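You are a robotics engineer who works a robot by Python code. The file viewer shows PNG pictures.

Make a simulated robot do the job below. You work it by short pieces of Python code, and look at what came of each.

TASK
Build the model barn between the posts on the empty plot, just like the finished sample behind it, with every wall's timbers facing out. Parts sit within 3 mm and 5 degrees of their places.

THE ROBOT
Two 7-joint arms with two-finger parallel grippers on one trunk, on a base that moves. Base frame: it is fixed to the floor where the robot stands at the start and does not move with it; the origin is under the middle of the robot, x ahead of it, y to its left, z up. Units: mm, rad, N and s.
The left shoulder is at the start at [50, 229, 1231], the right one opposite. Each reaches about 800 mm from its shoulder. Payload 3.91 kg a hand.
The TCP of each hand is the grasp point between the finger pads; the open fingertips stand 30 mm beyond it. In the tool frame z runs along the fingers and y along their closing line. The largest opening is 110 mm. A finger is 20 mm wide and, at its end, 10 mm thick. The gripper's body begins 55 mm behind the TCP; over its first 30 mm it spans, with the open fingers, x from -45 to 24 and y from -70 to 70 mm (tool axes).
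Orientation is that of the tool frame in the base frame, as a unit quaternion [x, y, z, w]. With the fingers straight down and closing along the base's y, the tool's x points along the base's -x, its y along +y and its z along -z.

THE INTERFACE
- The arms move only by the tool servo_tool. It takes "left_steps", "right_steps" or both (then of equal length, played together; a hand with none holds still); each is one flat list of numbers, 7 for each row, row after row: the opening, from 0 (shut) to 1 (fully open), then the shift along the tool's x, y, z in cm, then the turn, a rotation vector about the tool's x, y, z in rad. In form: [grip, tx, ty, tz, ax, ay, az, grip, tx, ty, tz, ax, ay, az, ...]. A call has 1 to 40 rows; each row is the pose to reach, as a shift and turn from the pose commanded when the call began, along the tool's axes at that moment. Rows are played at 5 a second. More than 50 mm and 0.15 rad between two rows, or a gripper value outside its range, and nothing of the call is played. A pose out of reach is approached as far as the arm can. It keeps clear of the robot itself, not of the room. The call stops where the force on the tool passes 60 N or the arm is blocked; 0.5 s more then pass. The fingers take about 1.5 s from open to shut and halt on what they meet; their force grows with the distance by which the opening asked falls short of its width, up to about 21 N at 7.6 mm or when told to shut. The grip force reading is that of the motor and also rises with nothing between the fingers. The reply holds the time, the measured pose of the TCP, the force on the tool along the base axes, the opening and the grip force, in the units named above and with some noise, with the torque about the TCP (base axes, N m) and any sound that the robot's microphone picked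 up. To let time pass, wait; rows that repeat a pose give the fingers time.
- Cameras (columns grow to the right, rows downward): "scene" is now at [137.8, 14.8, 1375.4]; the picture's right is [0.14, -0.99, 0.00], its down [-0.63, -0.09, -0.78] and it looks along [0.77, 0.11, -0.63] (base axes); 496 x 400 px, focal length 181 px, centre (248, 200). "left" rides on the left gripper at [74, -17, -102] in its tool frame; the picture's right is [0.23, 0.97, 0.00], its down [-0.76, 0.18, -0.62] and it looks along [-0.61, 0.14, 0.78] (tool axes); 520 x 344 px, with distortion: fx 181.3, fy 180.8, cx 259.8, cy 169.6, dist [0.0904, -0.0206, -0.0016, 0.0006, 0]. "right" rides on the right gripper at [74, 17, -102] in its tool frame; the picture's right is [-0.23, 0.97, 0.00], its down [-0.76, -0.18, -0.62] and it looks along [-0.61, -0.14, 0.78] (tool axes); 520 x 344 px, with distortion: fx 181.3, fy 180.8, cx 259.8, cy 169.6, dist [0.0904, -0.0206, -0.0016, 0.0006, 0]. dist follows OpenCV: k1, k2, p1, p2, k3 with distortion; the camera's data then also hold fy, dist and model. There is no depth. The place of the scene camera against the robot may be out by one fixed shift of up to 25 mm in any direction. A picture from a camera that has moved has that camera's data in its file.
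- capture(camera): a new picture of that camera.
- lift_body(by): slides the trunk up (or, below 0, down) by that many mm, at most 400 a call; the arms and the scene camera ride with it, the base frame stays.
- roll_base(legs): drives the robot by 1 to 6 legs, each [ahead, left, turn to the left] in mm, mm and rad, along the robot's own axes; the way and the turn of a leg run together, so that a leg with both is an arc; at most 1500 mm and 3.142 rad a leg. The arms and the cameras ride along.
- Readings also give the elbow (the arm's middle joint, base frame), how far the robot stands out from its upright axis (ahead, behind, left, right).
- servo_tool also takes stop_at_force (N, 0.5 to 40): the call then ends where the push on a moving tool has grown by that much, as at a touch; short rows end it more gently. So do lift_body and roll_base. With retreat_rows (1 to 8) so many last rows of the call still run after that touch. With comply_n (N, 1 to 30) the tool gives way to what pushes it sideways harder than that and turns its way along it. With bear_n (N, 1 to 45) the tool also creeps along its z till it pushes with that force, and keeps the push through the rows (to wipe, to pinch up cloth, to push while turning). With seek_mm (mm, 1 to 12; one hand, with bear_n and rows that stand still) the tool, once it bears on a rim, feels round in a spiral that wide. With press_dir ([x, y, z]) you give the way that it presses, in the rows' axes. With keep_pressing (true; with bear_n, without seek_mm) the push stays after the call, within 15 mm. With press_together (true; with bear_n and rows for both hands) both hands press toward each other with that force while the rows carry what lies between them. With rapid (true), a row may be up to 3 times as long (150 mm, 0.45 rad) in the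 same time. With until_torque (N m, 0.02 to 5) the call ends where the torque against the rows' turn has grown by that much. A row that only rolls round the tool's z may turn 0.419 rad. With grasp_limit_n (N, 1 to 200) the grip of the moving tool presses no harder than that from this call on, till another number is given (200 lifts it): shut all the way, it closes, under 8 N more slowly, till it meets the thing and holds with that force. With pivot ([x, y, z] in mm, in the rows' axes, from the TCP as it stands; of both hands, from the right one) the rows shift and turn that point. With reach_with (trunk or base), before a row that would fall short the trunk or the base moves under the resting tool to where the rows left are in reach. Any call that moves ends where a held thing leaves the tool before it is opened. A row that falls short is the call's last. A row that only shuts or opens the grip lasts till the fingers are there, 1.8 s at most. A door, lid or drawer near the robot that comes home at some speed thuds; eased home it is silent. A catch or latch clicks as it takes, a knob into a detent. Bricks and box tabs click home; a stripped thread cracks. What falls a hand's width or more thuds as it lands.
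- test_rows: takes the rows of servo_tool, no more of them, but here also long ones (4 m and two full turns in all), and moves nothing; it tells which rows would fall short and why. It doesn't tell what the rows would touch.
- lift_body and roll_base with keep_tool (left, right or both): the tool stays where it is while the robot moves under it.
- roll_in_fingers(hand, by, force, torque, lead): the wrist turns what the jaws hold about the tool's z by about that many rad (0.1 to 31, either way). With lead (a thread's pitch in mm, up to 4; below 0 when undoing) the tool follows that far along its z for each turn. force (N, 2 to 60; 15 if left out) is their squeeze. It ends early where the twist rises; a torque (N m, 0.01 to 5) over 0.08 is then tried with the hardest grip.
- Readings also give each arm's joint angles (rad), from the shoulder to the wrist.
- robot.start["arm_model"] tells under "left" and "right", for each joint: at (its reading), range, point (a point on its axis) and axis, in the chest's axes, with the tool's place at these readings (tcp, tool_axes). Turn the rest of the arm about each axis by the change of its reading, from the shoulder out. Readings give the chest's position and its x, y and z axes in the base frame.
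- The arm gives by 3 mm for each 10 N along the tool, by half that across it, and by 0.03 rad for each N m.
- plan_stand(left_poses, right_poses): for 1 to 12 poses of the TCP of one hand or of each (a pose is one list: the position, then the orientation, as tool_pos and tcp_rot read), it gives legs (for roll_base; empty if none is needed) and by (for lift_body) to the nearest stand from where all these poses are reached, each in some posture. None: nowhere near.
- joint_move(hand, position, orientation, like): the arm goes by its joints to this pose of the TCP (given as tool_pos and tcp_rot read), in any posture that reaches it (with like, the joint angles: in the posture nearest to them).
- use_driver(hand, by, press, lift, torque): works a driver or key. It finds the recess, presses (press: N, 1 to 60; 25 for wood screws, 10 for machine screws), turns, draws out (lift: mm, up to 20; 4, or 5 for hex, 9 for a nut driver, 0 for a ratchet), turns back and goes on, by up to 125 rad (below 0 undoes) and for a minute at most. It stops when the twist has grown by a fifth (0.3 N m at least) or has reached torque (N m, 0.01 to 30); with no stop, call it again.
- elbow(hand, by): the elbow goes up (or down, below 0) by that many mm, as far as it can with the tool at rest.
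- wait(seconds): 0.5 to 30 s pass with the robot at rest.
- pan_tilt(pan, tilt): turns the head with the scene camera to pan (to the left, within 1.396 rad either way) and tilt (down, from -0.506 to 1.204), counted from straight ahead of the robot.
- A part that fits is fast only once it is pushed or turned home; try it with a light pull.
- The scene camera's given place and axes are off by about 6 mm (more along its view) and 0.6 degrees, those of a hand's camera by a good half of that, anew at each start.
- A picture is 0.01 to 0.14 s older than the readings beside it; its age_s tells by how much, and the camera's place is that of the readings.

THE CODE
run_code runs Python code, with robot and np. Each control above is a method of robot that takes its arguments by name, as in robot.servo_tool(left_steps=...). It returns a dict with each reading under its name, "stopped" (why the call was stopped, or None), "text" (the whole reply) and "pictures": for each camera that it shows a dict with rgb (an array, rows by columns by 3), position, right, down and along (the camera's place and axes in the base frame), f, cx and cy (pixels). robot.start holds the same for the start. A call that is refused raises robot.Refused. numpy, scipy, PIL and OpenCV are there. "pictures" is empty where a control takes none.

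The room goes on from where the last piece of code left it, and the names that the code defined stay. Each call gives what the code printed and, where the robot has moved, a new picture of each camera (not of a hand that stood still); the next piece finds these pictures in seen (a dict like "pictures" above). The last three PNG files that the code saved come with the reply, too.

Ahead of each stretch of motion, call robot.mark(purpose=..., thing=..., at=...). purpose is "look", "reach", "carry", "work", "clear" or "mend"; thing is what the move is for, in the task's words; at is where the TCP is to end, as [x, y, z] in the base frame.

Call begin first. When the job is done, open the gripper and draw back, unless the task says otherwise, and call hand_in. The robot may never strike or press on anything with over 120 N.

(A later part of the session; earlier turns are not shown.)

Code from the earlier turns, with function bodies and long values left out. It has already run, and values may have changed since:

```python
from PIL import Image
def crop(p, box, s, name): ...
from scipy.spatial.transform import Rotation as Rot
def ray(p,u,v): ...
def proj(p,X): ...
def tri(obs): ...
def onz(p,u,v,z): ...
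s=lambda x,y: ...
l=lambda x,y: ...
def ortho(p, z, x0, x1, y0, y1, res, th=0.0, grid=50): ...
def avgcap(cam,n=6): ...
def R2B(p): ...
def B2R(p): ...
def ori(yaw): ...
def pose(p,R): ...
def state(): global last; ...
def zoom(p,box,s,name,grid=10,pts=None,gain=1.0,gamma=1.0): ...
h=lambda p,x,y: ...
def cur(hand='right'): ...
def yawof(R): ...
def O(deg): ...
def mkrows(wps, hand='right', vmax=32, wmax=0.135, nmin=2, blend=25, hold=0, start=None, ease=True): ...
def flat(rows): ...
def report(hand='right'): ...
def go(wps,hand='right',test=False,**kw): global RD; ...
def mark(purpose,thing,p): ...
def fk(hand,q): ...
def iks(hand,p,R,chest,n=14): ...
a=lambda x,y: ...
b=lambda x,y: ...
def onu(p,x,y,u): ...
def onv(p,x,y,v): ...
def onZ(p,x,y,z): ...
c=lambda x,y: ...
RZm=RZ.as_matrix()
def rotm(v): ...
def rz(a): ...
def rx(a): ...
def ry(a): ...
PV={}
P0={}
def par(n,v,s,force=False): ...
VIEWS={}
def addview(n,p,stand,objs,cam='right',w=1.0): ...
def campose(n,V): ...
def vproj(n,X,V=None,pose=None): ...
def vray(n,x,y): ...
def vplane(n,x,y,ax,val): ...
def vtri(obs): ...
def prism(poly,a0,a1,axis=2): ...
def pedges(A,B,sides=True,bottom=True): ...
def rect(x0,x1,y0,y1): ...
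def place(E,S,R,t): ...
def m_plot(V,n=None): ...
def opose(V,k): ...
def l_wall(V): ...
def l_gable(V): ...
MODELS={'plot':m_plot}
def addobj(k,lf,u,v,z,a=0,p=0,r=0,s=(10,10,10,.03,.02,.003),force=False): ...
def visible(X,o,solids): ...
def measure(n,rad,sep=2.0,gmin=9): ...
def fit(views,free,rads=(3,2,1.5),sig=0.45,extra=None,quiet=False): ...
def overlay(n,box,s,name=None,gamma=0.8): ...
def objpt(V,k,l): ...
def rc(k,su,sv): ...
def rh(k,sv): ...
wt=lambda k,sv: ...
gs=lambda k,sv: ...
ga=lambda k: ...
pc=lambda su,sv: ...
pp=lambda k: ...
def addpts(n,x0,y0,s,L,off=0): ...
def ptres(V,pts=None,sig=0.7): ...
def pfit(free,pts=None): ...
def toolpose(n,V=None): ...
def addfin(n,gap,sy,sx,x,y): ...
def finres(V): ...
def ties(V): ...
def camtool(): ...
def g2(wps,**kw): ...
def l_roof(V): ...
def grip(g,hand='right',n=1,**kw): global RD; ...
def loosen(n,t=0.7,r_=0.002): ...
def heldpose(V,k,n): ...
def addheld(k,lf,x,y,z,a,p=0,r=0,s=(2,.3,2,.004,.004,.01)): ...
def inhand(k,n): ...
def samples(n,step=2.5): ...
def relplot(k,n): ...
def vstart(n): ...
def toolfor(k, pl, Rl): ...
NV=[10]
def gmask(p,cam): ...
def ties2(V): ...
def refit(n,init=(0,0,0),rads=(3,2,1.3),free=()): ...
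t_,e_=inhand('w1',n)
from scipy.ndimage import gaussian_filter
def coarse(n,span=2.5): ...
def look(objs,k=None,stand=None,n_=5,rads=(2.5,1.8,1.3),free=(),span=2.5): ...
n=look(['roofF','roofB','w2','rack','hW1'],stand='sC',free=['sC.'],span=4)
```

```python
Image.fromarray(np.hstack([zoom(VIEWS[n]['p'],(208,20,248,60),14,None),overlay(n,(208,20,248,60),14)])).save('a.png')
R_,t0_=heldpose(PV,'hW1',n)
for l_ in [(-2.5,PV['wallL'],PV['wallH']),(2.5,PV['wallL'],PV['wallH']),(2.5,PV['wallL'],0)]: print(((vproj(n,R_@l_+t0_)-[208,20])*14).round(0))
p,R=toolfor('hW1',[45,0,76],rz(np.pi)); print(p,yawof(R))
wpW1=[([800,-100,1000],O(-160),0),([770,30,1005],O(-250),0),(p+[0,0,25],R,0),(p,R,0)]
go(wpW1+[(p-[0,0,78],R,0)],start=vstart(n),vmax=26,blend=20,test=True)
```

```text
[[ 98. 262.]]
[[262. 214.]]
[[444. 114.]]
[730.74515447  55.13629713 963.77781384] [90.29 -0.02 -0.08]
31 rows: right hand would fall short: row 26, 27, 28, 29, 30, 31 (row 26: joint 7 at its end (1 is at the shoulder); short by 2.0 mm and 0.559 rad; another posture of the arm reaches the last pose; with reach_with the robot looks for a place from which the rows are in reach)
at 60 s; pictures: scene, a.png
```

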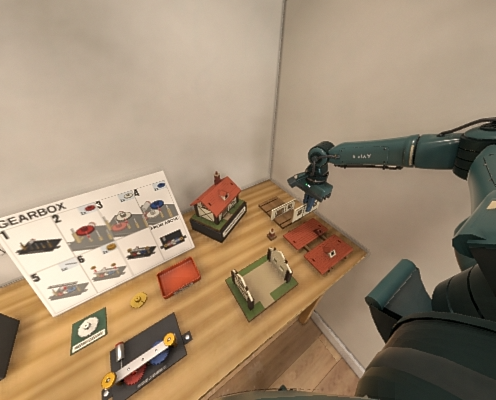

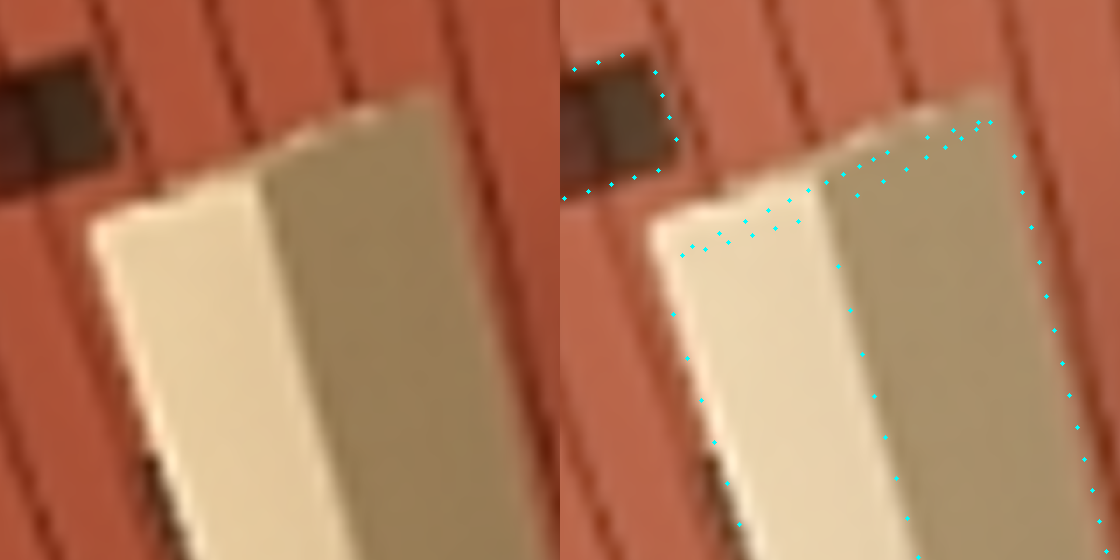

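```python
_mk=mkrows
def mkrows(*a_,**k_):
    rows=_mk(*a_,**k_); prev=np.zeros(3); out=[]
    for r_ in rows:
        rv=np.array(r_[4:]); m=np.linalg.norm(rv)
        if m>1:
            alt=rv*(1-2*np.pi/m)
            if np.linalg.norm(alt-prev)<np.linalg.norm(rv-prev): rv=alt
        prev=rv; out.append(r_[:4]+[float(x) for x in rv])
    return out
def heldpts(k,n,L,sig=0.2):
    def f(V):
        R_,t0_=heldpose(V,k,n); return np.concatenate([(vproj(n,R_@np.array(l_(V),float)+t0_,V)[0]-xy)/sig for l_,xy in L])
    return f
WC=[lambda V:(-V['T']/2,V['wallL'],V['wallH']),lambda V:(V['T']/2,V['wallL'],V['wallH']),lambda V:(V['T']/2,V['wallL'],0)]
ex=heldpts('hW1',n,list(zip(WC,[np.array([208,20])+np.array(q)/14 for q in [(88,222),(257,172),(438,85)]])))
PV['hW1.u']=P0['hW1.u']=-0.2
fit([n],['hW1.'],rads=(1.5,1.2),extra=ex); print(ex(PV)*.2)
p,R=toolfor('hW1',[45,0,76],rz(np.pi)); print(p,yawof(R))
wpW1=[([800,-100,1000],O(-160),0),([770,30,1005],O(-250),0),(p+[0,0,25],R,0),(p,R,0)]
go(wpW1+[(p-[0,0,78],R,0)],start=vstart(n),vmax=26,blend=20,test=True)
```

```text
points 640 rms 0.22
hW1.u -0.27(0.09), hW1.v 0.03(0.13), hW1.z -57.15(0.61), hW1.a 1.5698(0.0018), hW1.p -0.0011(0.0017), hW1.r 0.0001(0.0015)
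[-0.11057161  0.00645771 -0.17970813  0.04782971  0.18353815  0.00385479]
[730.75557789  56.04853109 963.66956415] [90.37 -0.06  0.  ]
31 rows: every row is in reach
at 60 s; pictures: scene
```

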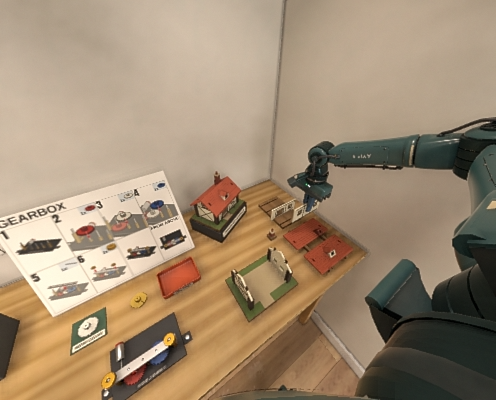

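```python
mark('carry','three-window wall',p)
go(wpW1,start=vstart(n),vmax=26,blend=20)
n=look(['plot','gR','gL','hW1'],'hW1')
overlay(n,(100,0,420,210),4,'a.png'); zoom(VIEWS[n]['p'],(205,10,275,70),15,'b.png',gamma=0.6)
```

```text
right t 66.0 stop None pos [731.9  54.8 963.8] ypr [90.22  0.44 -0.17] F [-0.1  0.1 -0.2] T [-0.01  0.03  0.  ] gap 4.8 gf 21.3
   q [1.574, 0.96, -1.995, 2.042, -1.766, 1.201, 2.693] elbow [ 595. -187. 1263.] chest [ 351.   283.5 1274. ]
   > right joints allow a turn about the tool's z of: [0.349, -5.585]
   > stops so far: 1
points 375 rms 0.27
R24 tool [732.19  57.28 963.01] [90.23  0.26 -0.16] corr [-1.47, 0.56, -0.2]
  held in plot [46.12  1.06 75.34] [179.86  -0.33   0.16]
at 66 s; pictures: scene, right, a.png, b.png
```

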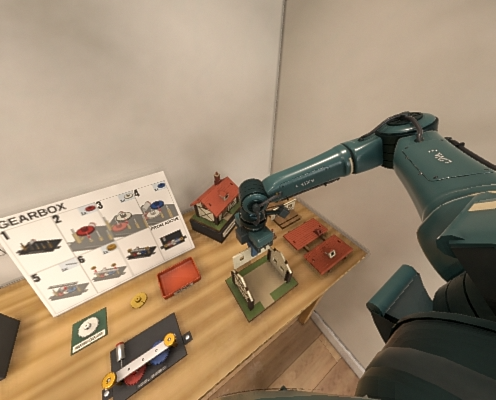

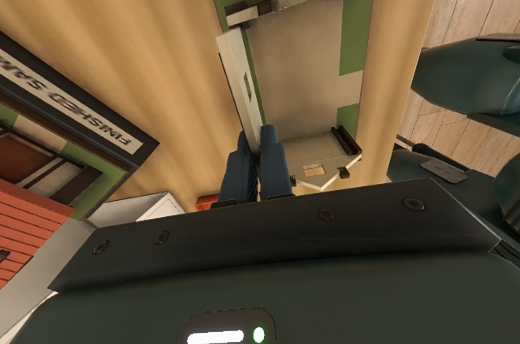

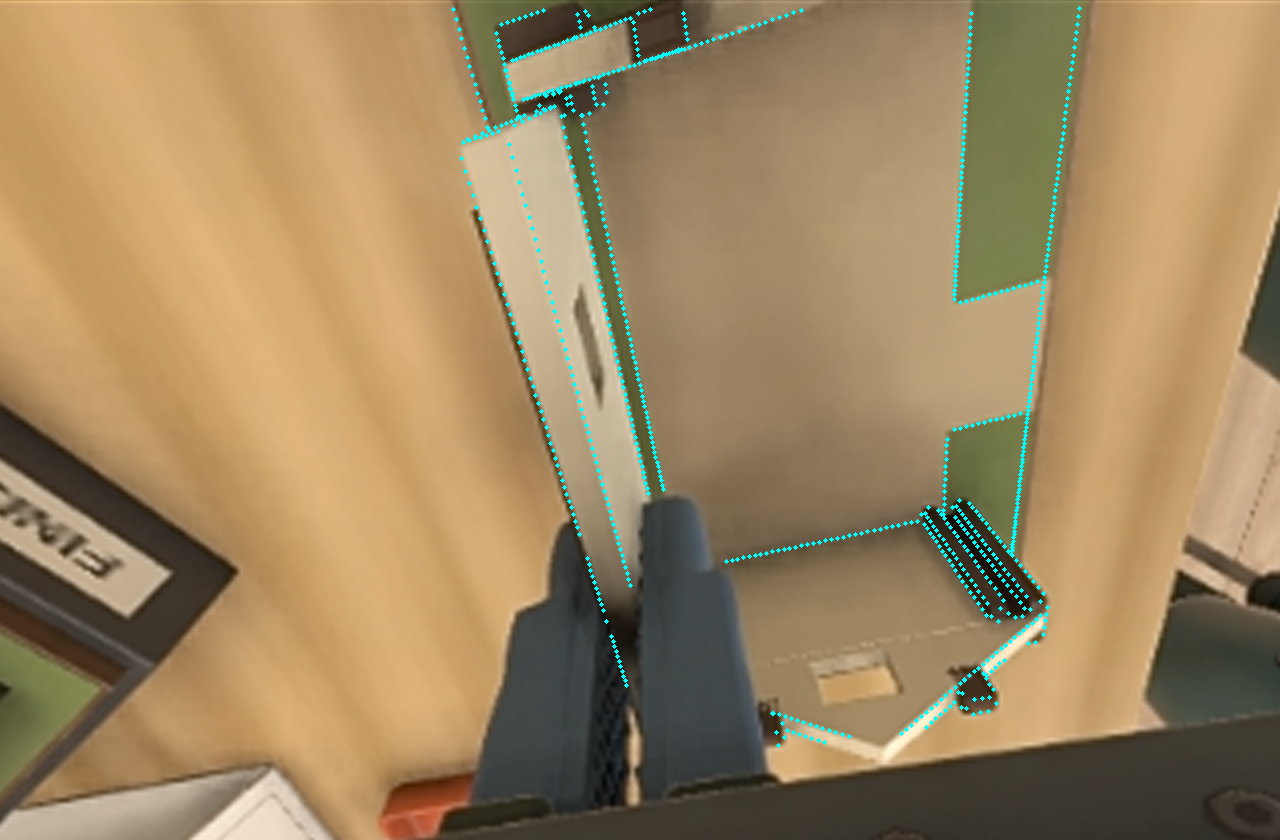

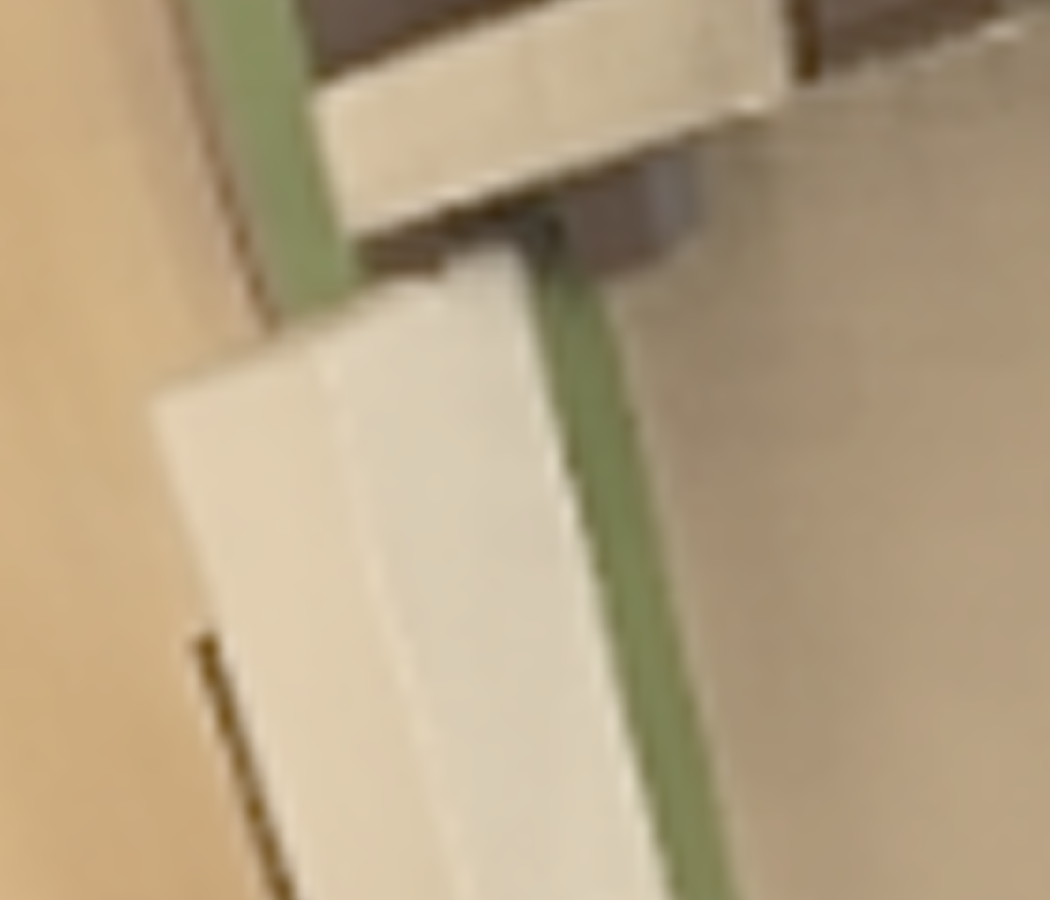

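```python
p,R=toolfor('hW1',[45,0,70.5],rz(np.pi))
mark('carry','three-window wall',p)
go([(p,R,0)],start=vstart(n),vmax=4,nmin=3)
n=look(['plot','gR','gL','hW1'],'hW1')
Image.fromarray(np.hstack([zoom(VIEWS[n]['p'],(210,5,265,60),12,None,gamma=0.6),overlay(n,(210,5,265,60),12,gamma=0.6)])).save('a.png')
```

```text
right t 67.0 stop None pos [729.7  52.  957.4] ypr [90.31 -0.51  0.08] F [ 0.3 -1.   0.1] T [ 0.02 -0.02 -0.03] gap 4.8 gf 21.2
   q [1.56, 0.972, -2.0, 2.051, -1.796, 1.183, 2.7] elbow [ 593. -189. 1264.] chest [ 350.8  283.4 1274. ]
   > right joints allow a turn about the tool's z of: [0.349, -5.76]
   > stops so far: 1
points 366 rms 0.26
R25 tool [730.09  54.93 957.58] [90.22 -0.48  0.  ] corr [-0.7, -0.01, 0.23]
  held in plot [44.74 -1.12 69.91] [179.86   0.41   0.  ]
at 67 s; pictures: scene, right, a.png
```

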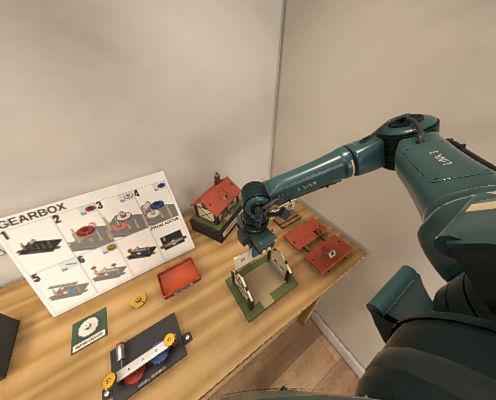

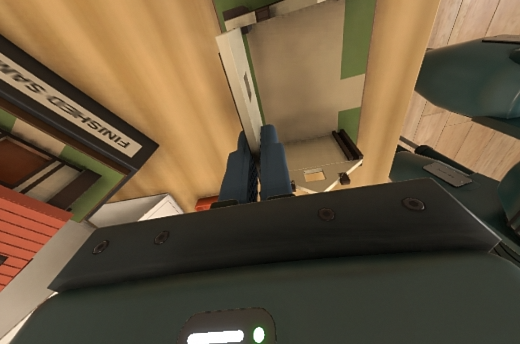

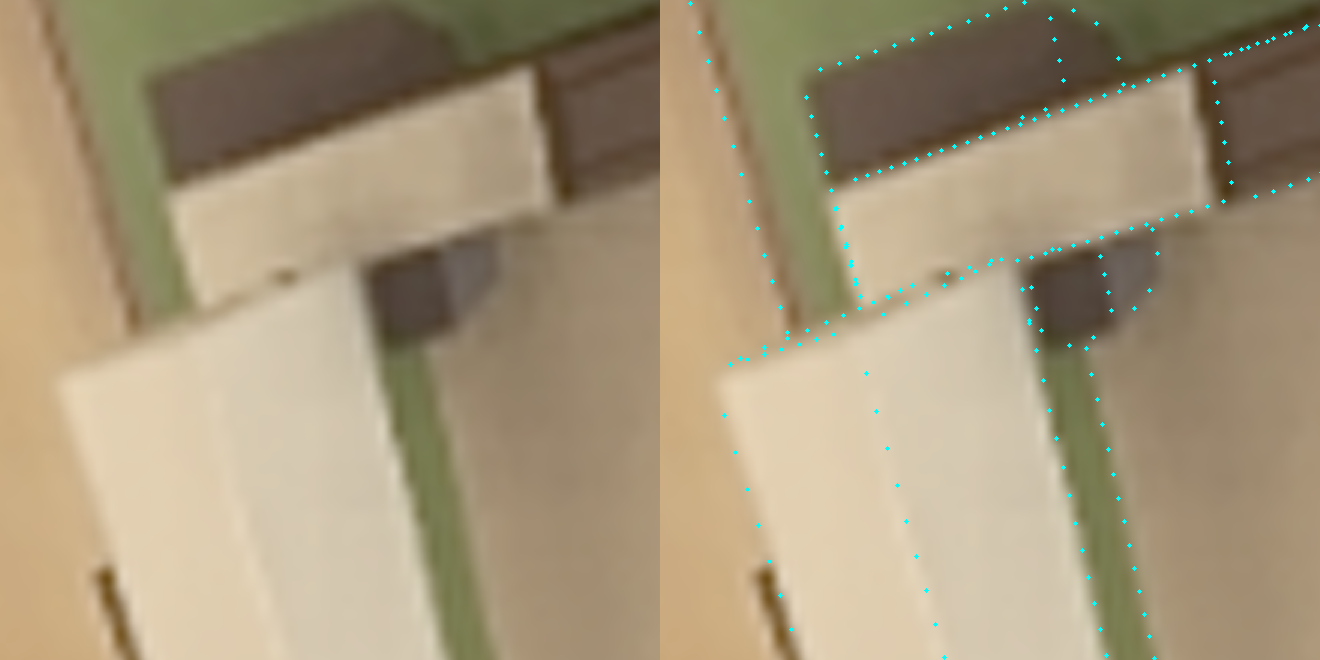

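```python
Rl=rz(np.pi)@ry(np.radians(0.12))
p1,R=toolfor('hW1',[44.95,-0.25,69.3],Rl); p,R=toolfor('hW1',[44.95,-0.25,54],Rl)
mark('carry','three-window wall',p)
go([(p1,R,0),(p,R,0)],start=vstart(n),vmax=1.8,blend=0.3,ease=False,stop_at_force=4)
n=look(['plot','gR','gL','hW1'],'hW1')
Image.fromarray(np.hstack([zoom(VIEWS[n]['p'],(210,5,265,60),12,None,gamma=0.6),overlay(n,(210,5,265,60),12,gamma=0.6)])).save('a.png')
```

```text
right t 69.3 stop None pos [730.6  54.1 943.4] ypr [90.63 -0.14  0.39] F [ 1.8 -1.2 -0.7] T [-0.05 -0.12 -0.05] gap 4.8 gf 20.7
   q [1.525, 0.955, -2.007, 2.021, -1.813, 1.155, 2.691] elbow [ 596. -186. 1259.] chest [ 350.9  283.6 1274. ]
   > right joints allow a turn about the tool's z of: [0.349, -5.76]
   > stops so far: 1
points 371 rms 0.26
R26 tool [730.87  56.15 942.93] [90.61 -0.11  0.25] corr [-0.57, 0.95, 0.17]
  held in plot [45.16  0.35 55.26] [-179.76    0.05   -0.24]
at 69 s; pictures: scene, right, a.png
```

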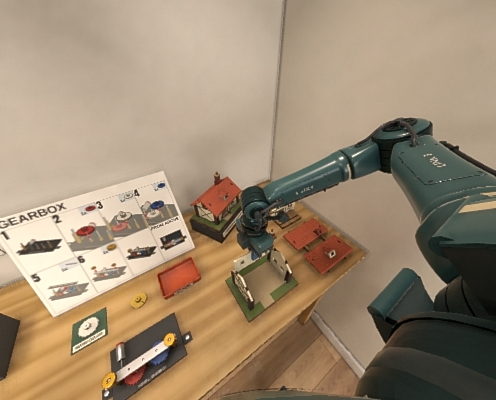

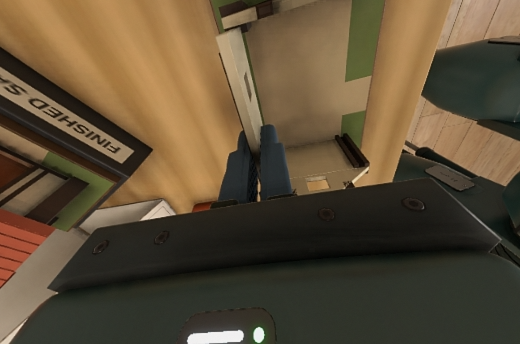

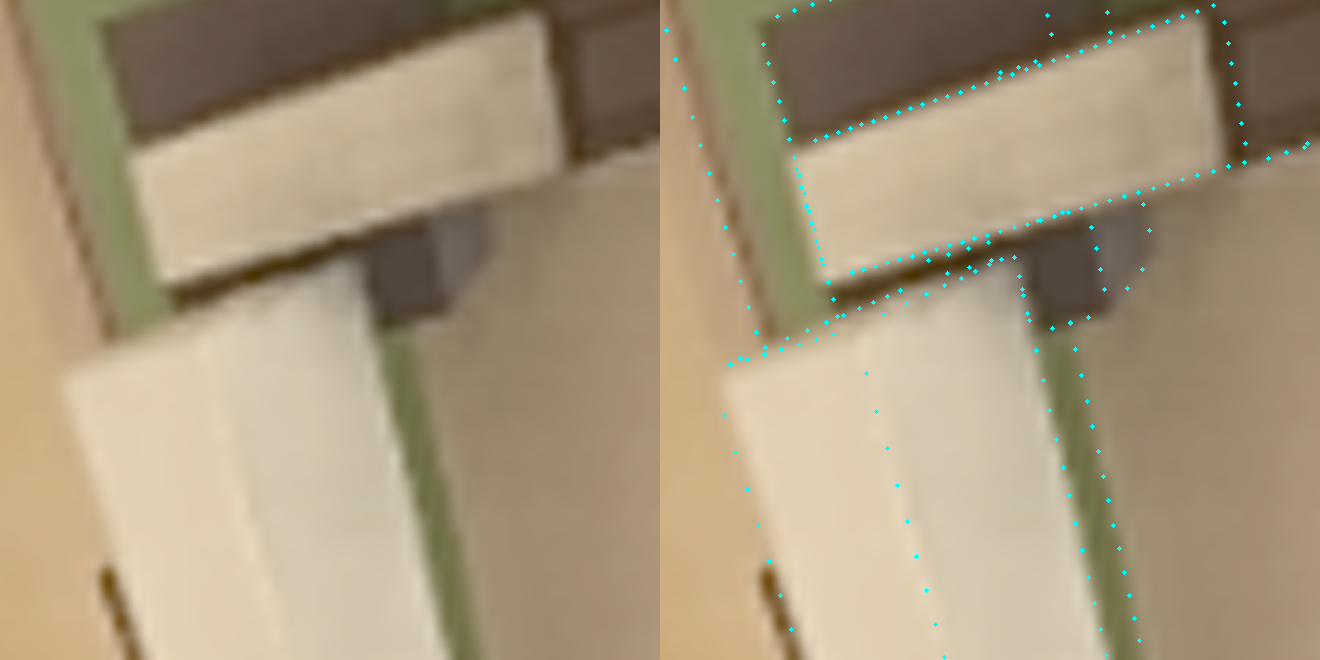

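```python
p,R=toolfor('hW1',[45.4,0.0,-3],rz(np.pi))
mark('carry','three-window wall',p)
go([(p,R,0)],start=vstart(n),vmax=4.5,ease=False,stop_at_force=7)
n=look(['plot','gR','gL','hW1'],'hW1')
overlay(n,(150,0,450,210),4,'a.png')
```

```text
right t 72.7 stop stopped in row 13 (right hand): the force on the tool changed by as much as was asked; the commanded pose now lies on the row's line, as far along as the tool got pos [730.3  54.  887.5] ypr [90.72 -0.09  0.07] F [ 0.8 -1.2  1.2] T [-0.03 -0.01 -0.01] gap 4.8 gf 21.1
   q [1.429, 0.89, -2.061, 1.923, -1.895, 1.049, 2.712] elbow [ 609. -172. 1232.] chest [ 349.8  284.2 1271.3]
   > right joints allow a turn about the tool's z of: [0.349, -5.76]
   > stops so far: 1
   > stopped in row 13 (right hand): the force on the tool changed by as much as was asked; the commanded pose now lies on the row's line, as far along as the tool got
points 421 rms 0.28
R27 tool [730.99  56.3  888.18] [90.52 -0.   -0.09] corr [-1.15, 0.4, 0.99]
  held in plot [45.17  0.16  0.51] [-179.85   -0.06    0.09]
at 73 s; pictures: scene, right, a.png
```

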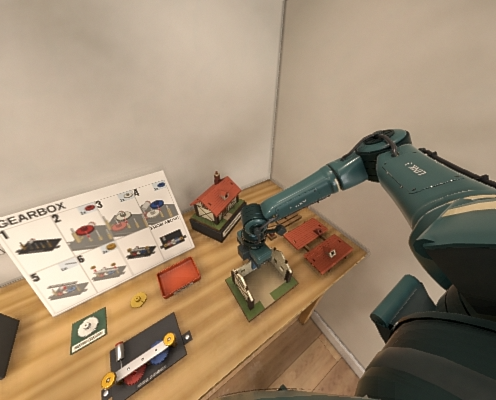

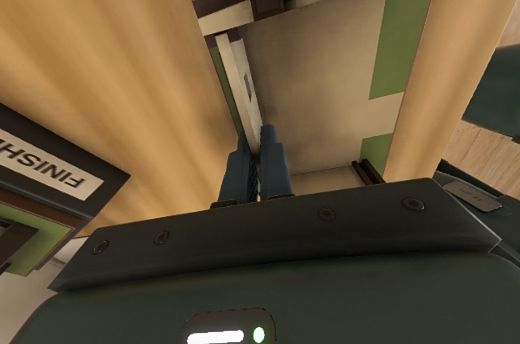

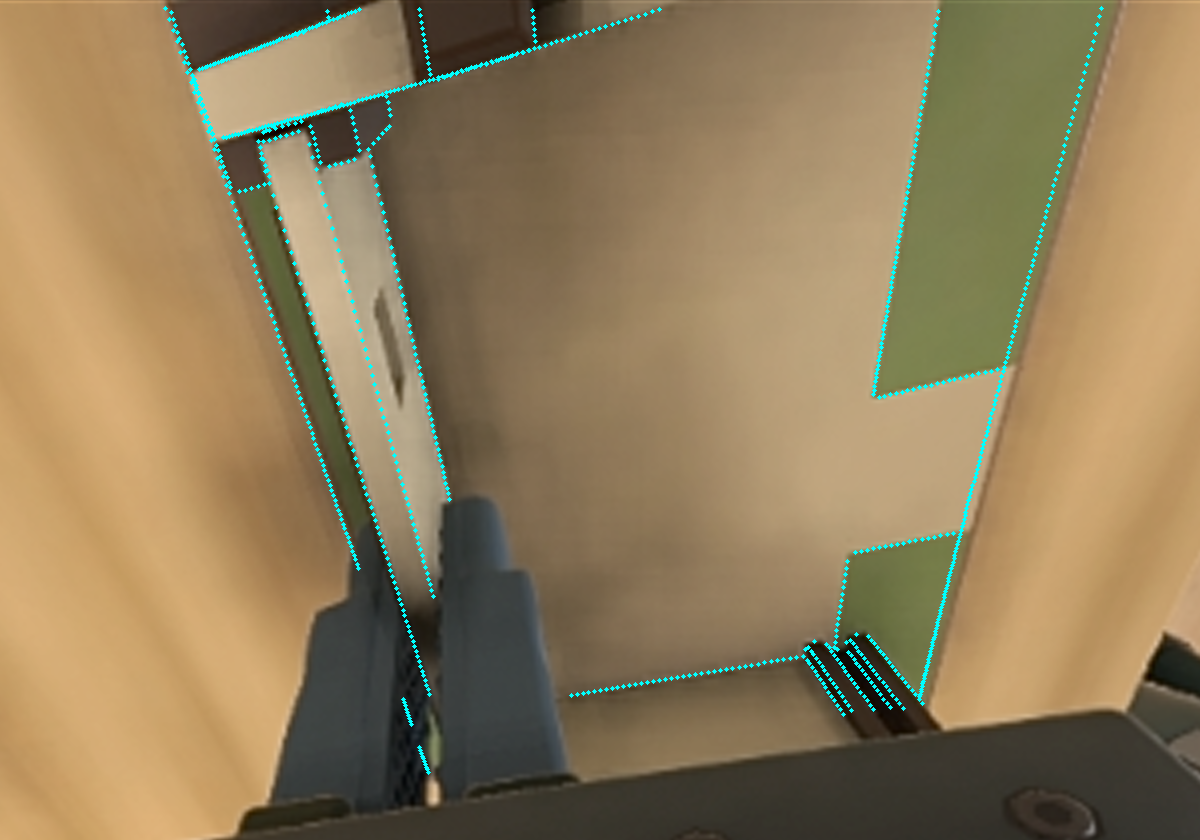

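```python
mark('clear','three-window wall',[731,56,975])
grip(0.18)
addobj('wB',l_wall,PV['plot.u']+45,PV['plot.v']+45*PV['plot.a'],PV['plot.z'],a=np.pi+PV['plot.a'],s=(.5,.7,.3,.004,.01,.003))
st=vstart(n)
wp=[(st[0]+[0,0,85],st[1],0.18),([810,-70,985],O(-180),0.2),([877,-203.3,945],O(-89.6),0.2),([877,-203.3,926],O(-89.6),0.2)]
go(wp+[([877,-203.3,882],O(-89.6),0.2)],start=st,vmax=30,blend=20,test=True)
mark('reach','door wall',wp[-1][0])
go(wp,start=st,vmax=30,blend=20)
n=look(['roofF','roofB','w2','rack'])
overlay(n,(0,0,400,210),3.2,'a.png')
```

```text
right t 73.2 stop None pos [730.2  53.9 887.4] ypr [90.72 -0.09  0.07] F [-1.1 -0.1 -0.1] T [-0.03 -0.01  0.03] gap 19.6 gf 0.1
   q [1.429, 0.89, -2.061, 1.923, -1.895, 1.049, 2.712] elbow [ 609. -172. 1232.] chest [ 350.   284.1 1271.3]
   > right joints allow a turn about the tool's z of: [0.349, -5.76]
   > stops so far: 1
32 rows: every row is in reach
right t 79.6 stop None pos [ 875.8 -205.7  925.4] ypr [-89.94   0.11   0.35] F [0.6 0.4 0.7] T [-0.02 -0.02  0.03] gap 21.5 gf 0.0
   q [1.429, 0.929, -1.922, 0.923, -1.342, 1.155, -1.604] elbow [ 600. -183. 1232.] chest [ 349.1  282.6 1268.5]
   > right joints allow a turn about the tool's z of: [4.712, -1.396]
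   > stops so far: 1
points 498 rms 0.21
R28 tool [ 875.99 -205.05  925.73] [-89.89   0.16   0.39] corr [0.18, -0.03, 0.59]
at 80 s; pictures: scene, right, a.png
```

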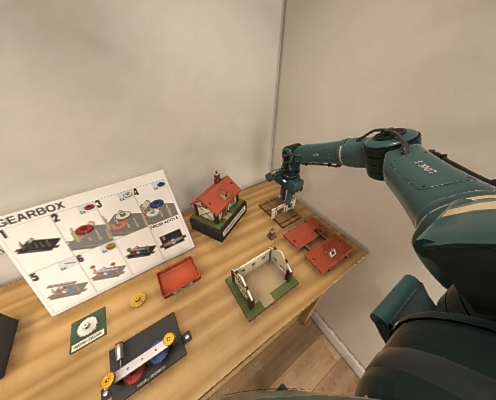

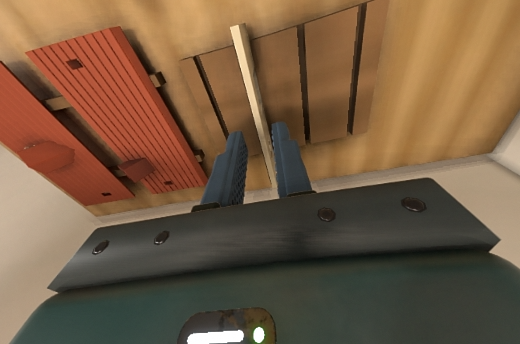

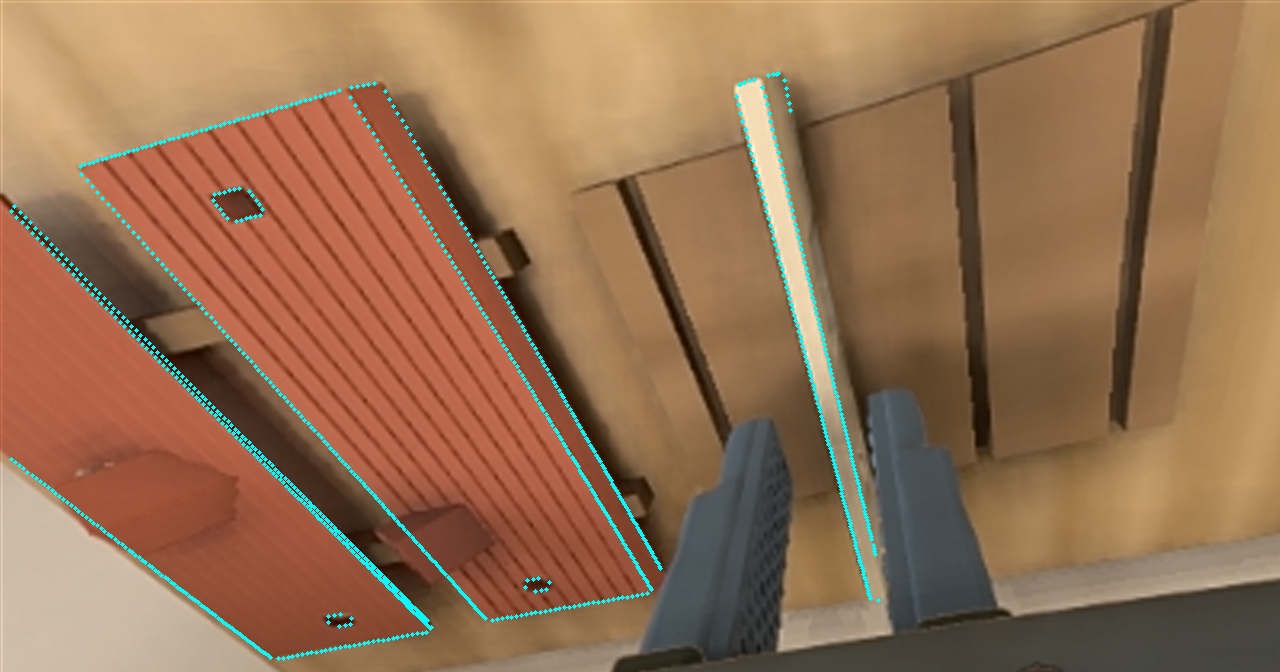

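```python
def bstart(n,pc,Rc,g=0.6):
    p_,R_=vstart(n); return np.array(pc)+g*(p_-np.array(pc)), Rot.from_rotvec(g*(R_*Rc.inv()).as_rotvec())*Rc
mark('reach','door wall',[877,-203.3,882])
go([([877,-203.3,882],O(-89.6),0.16)],start=bstart(n,*wp[-1][:2]),vmax=18)
grip(0.0)
n=look(['roofF','roofB','w2','rack']); nW2a=n
t_,e_=inhand('w2',n); print(t_,e_)
Image.fromarray(np.hstack([zoom(VIEWS[n]['p'],(208,20,248,60),14,None),overlay(n,(208,20,248,60),14)])).save('a.png')
```

```text
right t 81.1 stop None pos [ 877.8 -203.8  882.6] ypr [-89.69   0.12  -0.23] F [ 0.4 -0.3  0.3] T [0.05 0.02 0.  ] gap 17.5 gf 0.0
   q [1.321, 0.855, -1.906, 0.808, -1.319, 1.084, -1.649] elbow [ 613. -165. 1207.] chest [ 349.   282.7 1268.5]
   > right joints allow a turn about the tool's z of: [4.712, -1.222]
   > stops so far: 1
right t 81.7 stop None pos [ 877.8 -203.8  882.7] ypr [-89.69   0.12  -0.23] F [-0.2 -0.3  0. ] T [ 0.05 -0.02  0.03] gap 4.7 gf 20.7
   q [1.321, 0.855, -1.906, 0.808, -1.319, 1.084, -1.649] elbow [ 613. -165. 1207.] chest [ 349.   282.7 1268.5]
   > right joints allow a turn about the tool's z of: [4.712, -1.222]
   > stops so far: 1
points 480 rms 0.2
R29 tool [ 877.03 -203.03  882.12] [-89.58   0.18  -0.24] corr [-0.04, -0.29, 0.06]
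[  0.02451368  -0.07411913 -56.89404701] [1.56989018 0.00163413 0.00424401]
at 82 s; pictures: scene, right, a.png
```

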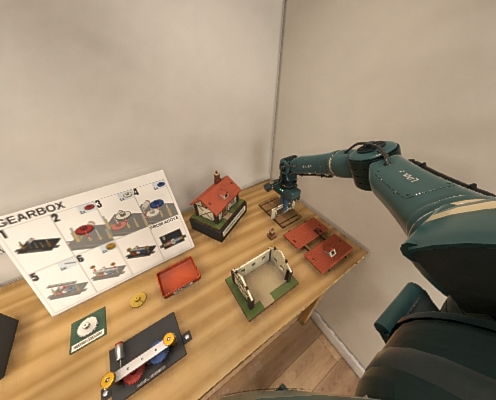

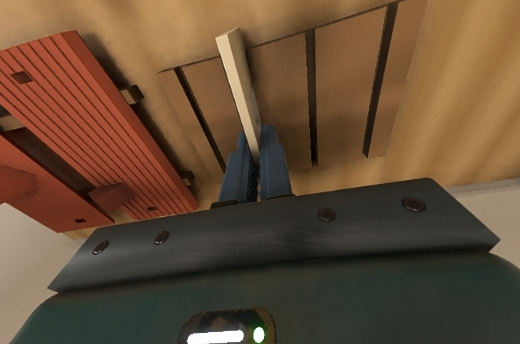

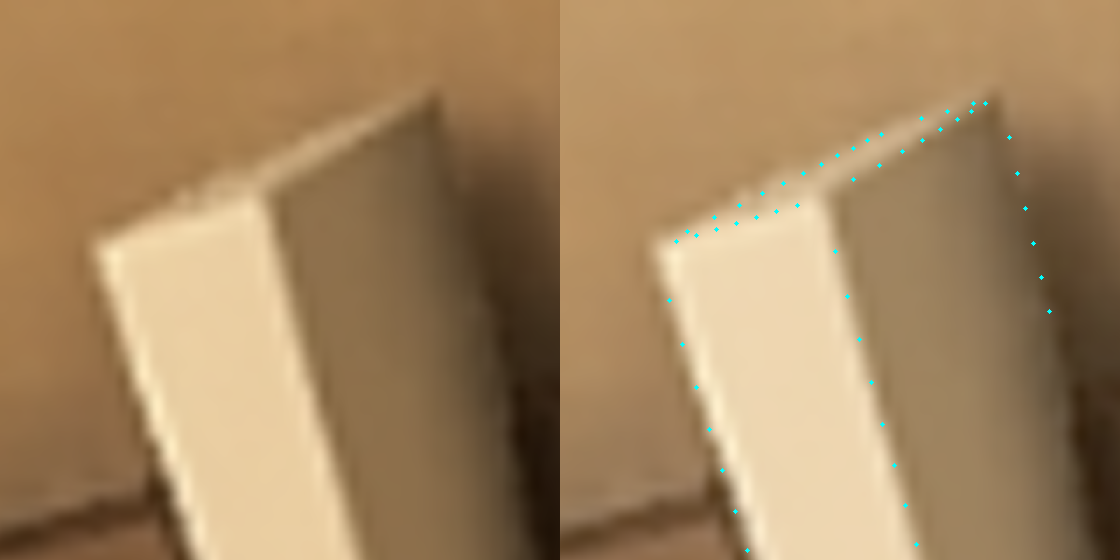

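```python
addheld('hW2',l_wall,t_[0],0,t_[2],np.pi/2,0,e_[2],s=(.8,.3,.5,.003,.003,.003))
VIEWS[n]['objs']=['roofF','roofB','rack','hW2']
ex=heldpts('hW2',n,list(zip(WC,[np.array([208,20])+np.array(q)/14 for q in [(92,240),(265,192),(437,90)]])))
fit([n],['hW2.'],rads=(1.5,1.2),extra=ex); print(ex(PV)*.2)
p,R=toolfor('hW2',[-45,0,73],rz(0)); print(p,yawof(R))
wp=[([877,-203,975],O(-89.6),0),([660,-115,997],O(-89.6),0),(p+[0,0,30],R,0),(p,R,0)]
go(wp+[(p-[0,0,75],R,0)],start=vstart(n),vmax=28,blend=20,test=True)
mark('carry','door wall',p)
go(wp,start=vstart(n),vmax=28,blend=20)
n=look(['plot','gR','gL','wB','hW2'],'hW2')
overlay(n,(100,0,420,210),4,'a.png')
Image.fromarray(np.hstack([zoom(VIEWS[n]['p'],(210,5,265,60),12,None,gamma=0.6),overlay(n,(210,5,265,60),12,gamma=0.6)])).save('b.png')
```

```text
points 477 rms 0.2
hW2.u -0.13(0.09), hW2.v -0.05(0.15), hW2.z -56.95(0.46), hW2.a 1.5698(0.0019), hW2.p 0.0023(0.0018), hW2.r 0.0046(0.0015)
[ 0.06405975  0.07031957 -0.26303001 -0.02629995  0.12152973  0.00262779]
[640.71064779  55.42900915 960.47157245] [-89.63  -0.13  -0.26]
25 rows: every row is in reach
right t 86.4 stop None pos [640.7  53.8 959.7] ypr [-89.53  -0.29  -0.21] F [ 0.7 -0.2 -0.6] T [-0.   -0.04  0.05] gap 4.3 gf 20.6
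   q [1.503, 1.115, -2.023, 2.363, -1.977, 1.244, -0.244] elbow [ 557. -213. 1254.] chest [ 350.9  283.3 1272.8]
   > right joints allow a turn about the tool's z of: [3.316, -2.793]
   > stops so far: 1
points 450 rms 0.29
R30 tool [640.61  55.56 959.68] [-89.76  -0.04  -0.08] corr [0.42, -1.12, 0.08]
  held in plot [-45.2    0.32  72.2 ] [-0.12  0.1   0.18]
at 86 s; pictures: scene, right, a.png, b.png
```

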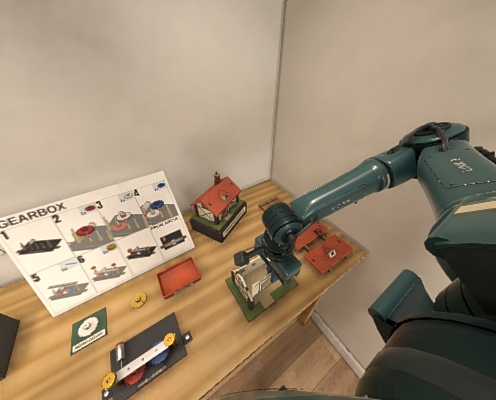

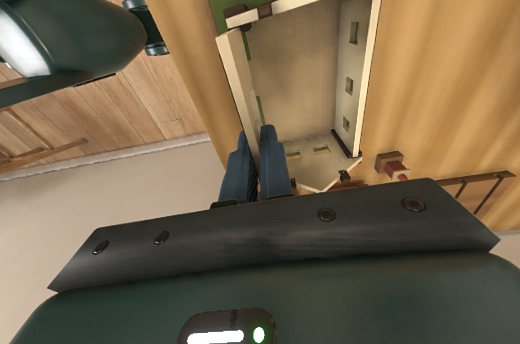

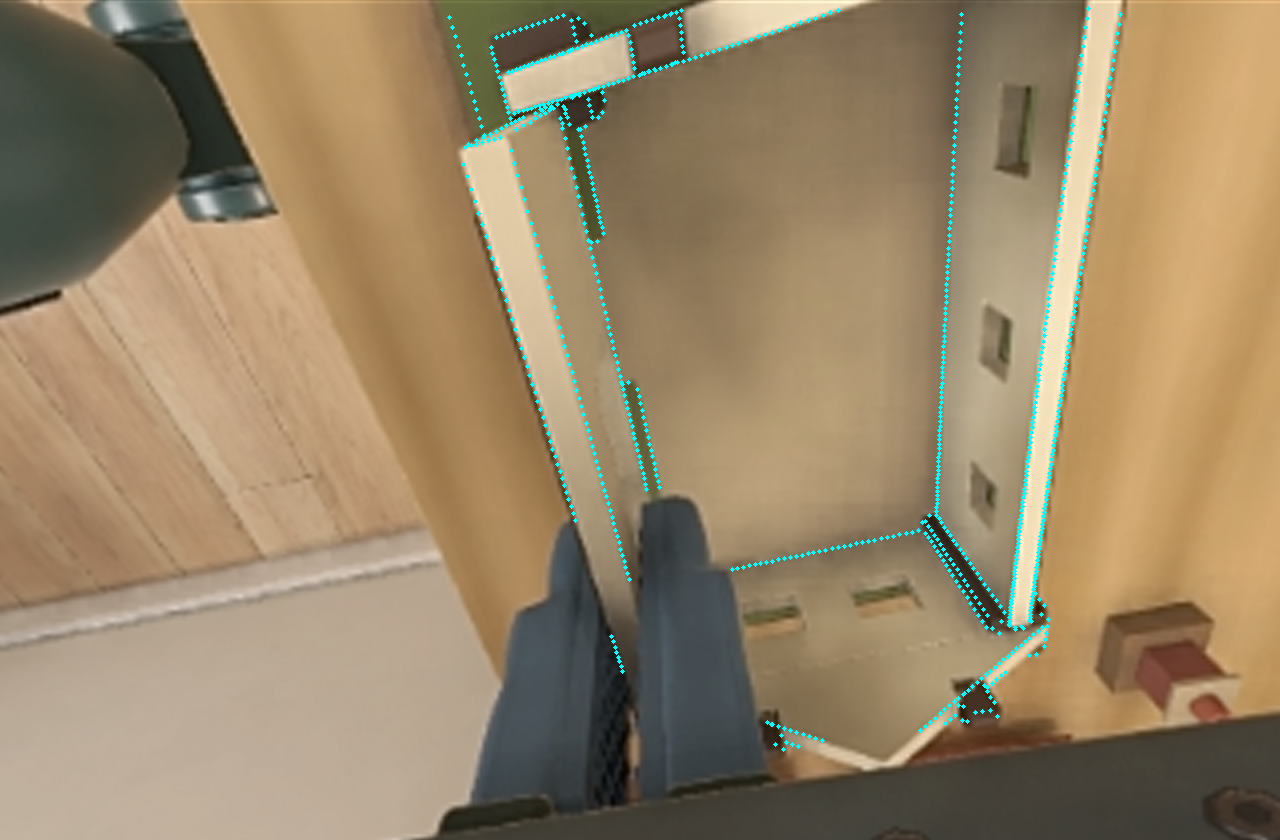

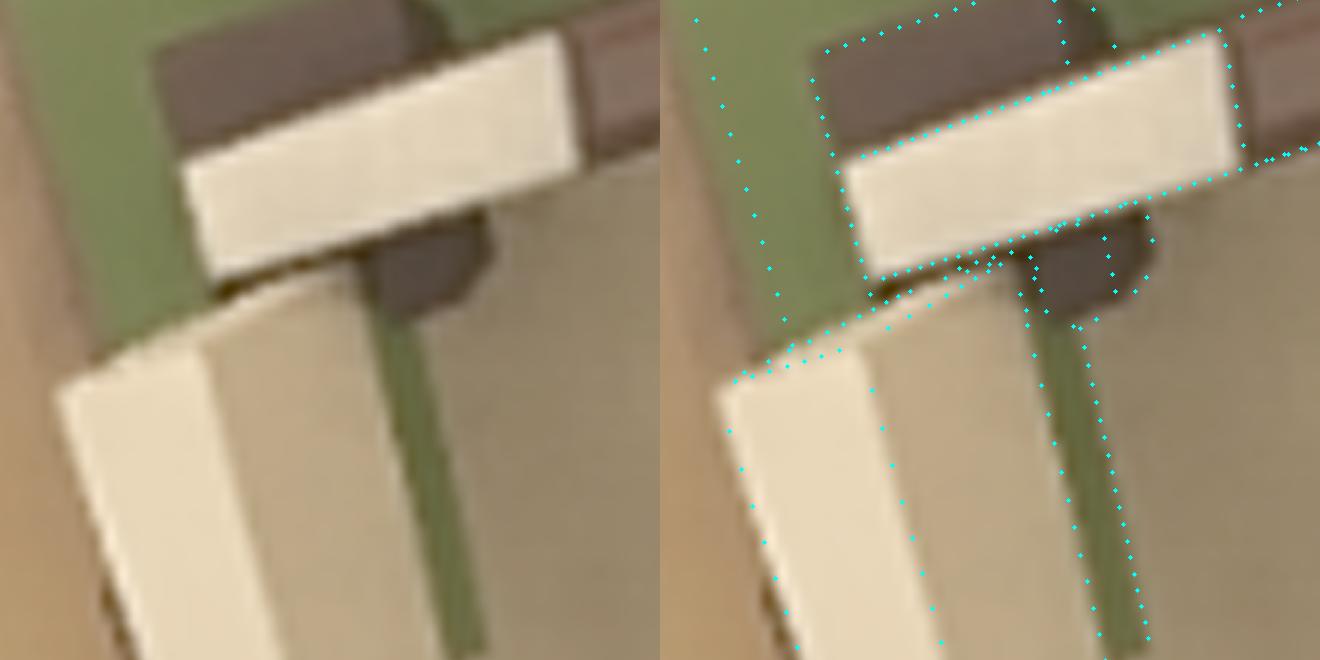

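```python
st=bstart(n,p,R,0.7)
p1,R=toolfor('hW2',[-45,0,69.5],rz(0)); p,R=toolfor('hW2',[-45,0,54],rz(0))
mark('carry','door wall',p)
go([(p1,R,0),(p,R,0)],start=st,vmax=2.0,blend=0.5,ease=False,stop_at_force=4)
n=look(['plot','gR','gL','wB','hW2'],'hW2')
Image.fromarray(np.hstack([zoom(VIEWS[n]['p'],(210,5,265,60),12,None,gamma=0.6),overlay(n,(210,5,265,60),12,gamma=0.6)])).save('b.png')
```

```text
right t 88.8 stop None pos [640.4  53.7 938.9] ypr [-89.53  -0.39  -0.14] F [-0.2  0.6 -0.9] T [-0.05  0.04  0.05] gap 4.3 gf 20.8
   q [1.452, 1.096, -2.04, 2.328, -2.033, 1.206, -0.236] elbow [ 558. -211. 1247.] chest [ 350.8  283.3 1272.8]
   > right joints allow a turn about the tool's z of: [3.316, -2.793]
   > stops so far: 1
points 442 rms 0.29
R31 tool [640.43  55.24 940.02] [-89.71  -0.15   0.03] corr [0.89, 1.02, -0.4]
  held in plot [-45.26   0.1   52.55] [-0.08 -0.02  0.29]
at 89 s; pictures: scene, right, b.png
```

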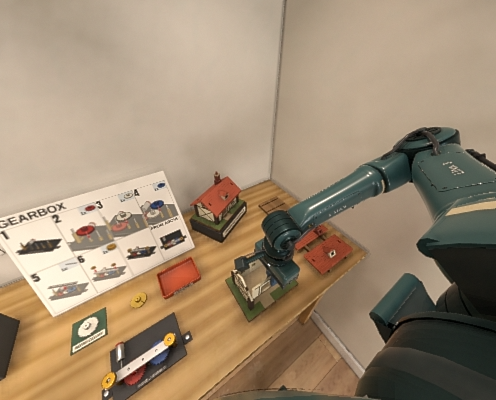

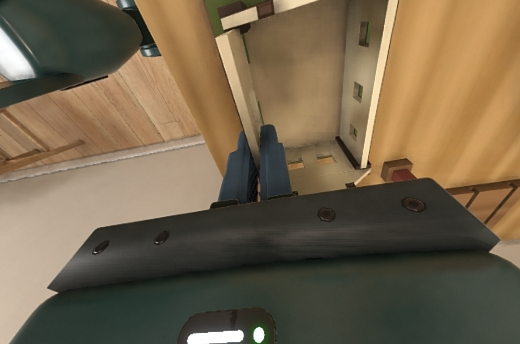

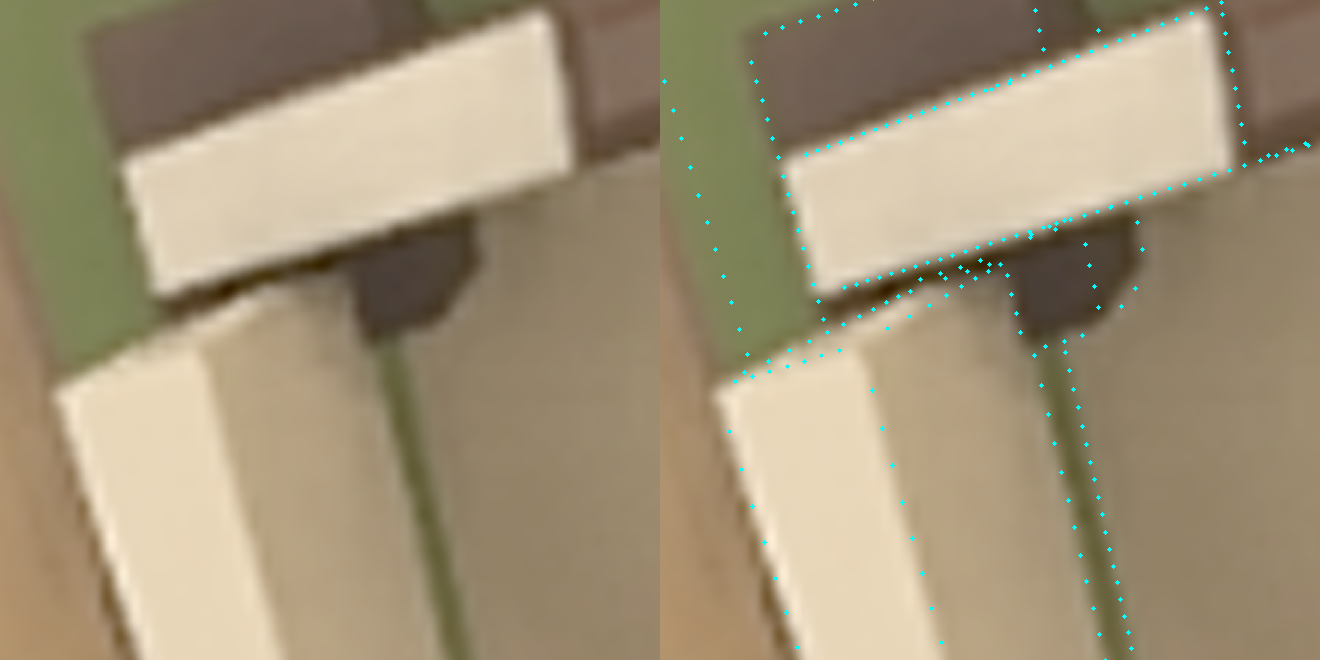

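```python
p,R=toolfor('hW2',[-45.1,0,-3],rz(0)@rx(np.radians(0.1)))
mark('carry','door wall',p)
go([(p,R,0)],start=vstart(n),vmax=4.5,ease=False,stop_at_force=7)
n=look(['plot','gR','gL','wB','hW2'],'hW2'); nW2=n
overlay(n,(150,0,450,210),4,'a.png')
```

```text
right t 92.2 stop stopped in row 13 (right hand): the force on the tool changed by as much as was asked; the commanded pose now lies on the row's line, as far along as the tool got pos [640.4  56.2 887.7] ypr [-89.69  -0.24  -0.53] F [-0.6  0.6  0.2] T [0.05 0.02 0.  ] gap 4.3 gf 20.8
   q [1.346, 1.018, -2.098, 2.218, -2.159, 1.114, -0.188] elbow [ 575. -199. 1228.] chest [ 350.6  283.3 1273. ]
   > right joints allow a turn about the tool's z of: [3.316, -2.967]
   > stops so far: 1
   > stopped in row 13 (right hand): the force on the tool changed by as much as was asked; the commanded pose now lies on the row's line, as far along as the tool got
points 465 rms 0.32
R32 tool [640.72  56.04 888.7 ] [-89.78  -0.04  -0.74] corr [1.1, 0.54, 0.35]
  held in plot [-45.09   0.14   1.23] [-0.15  0.1  -0.48]
at 92 s; pictures: scene, right, a.png
```

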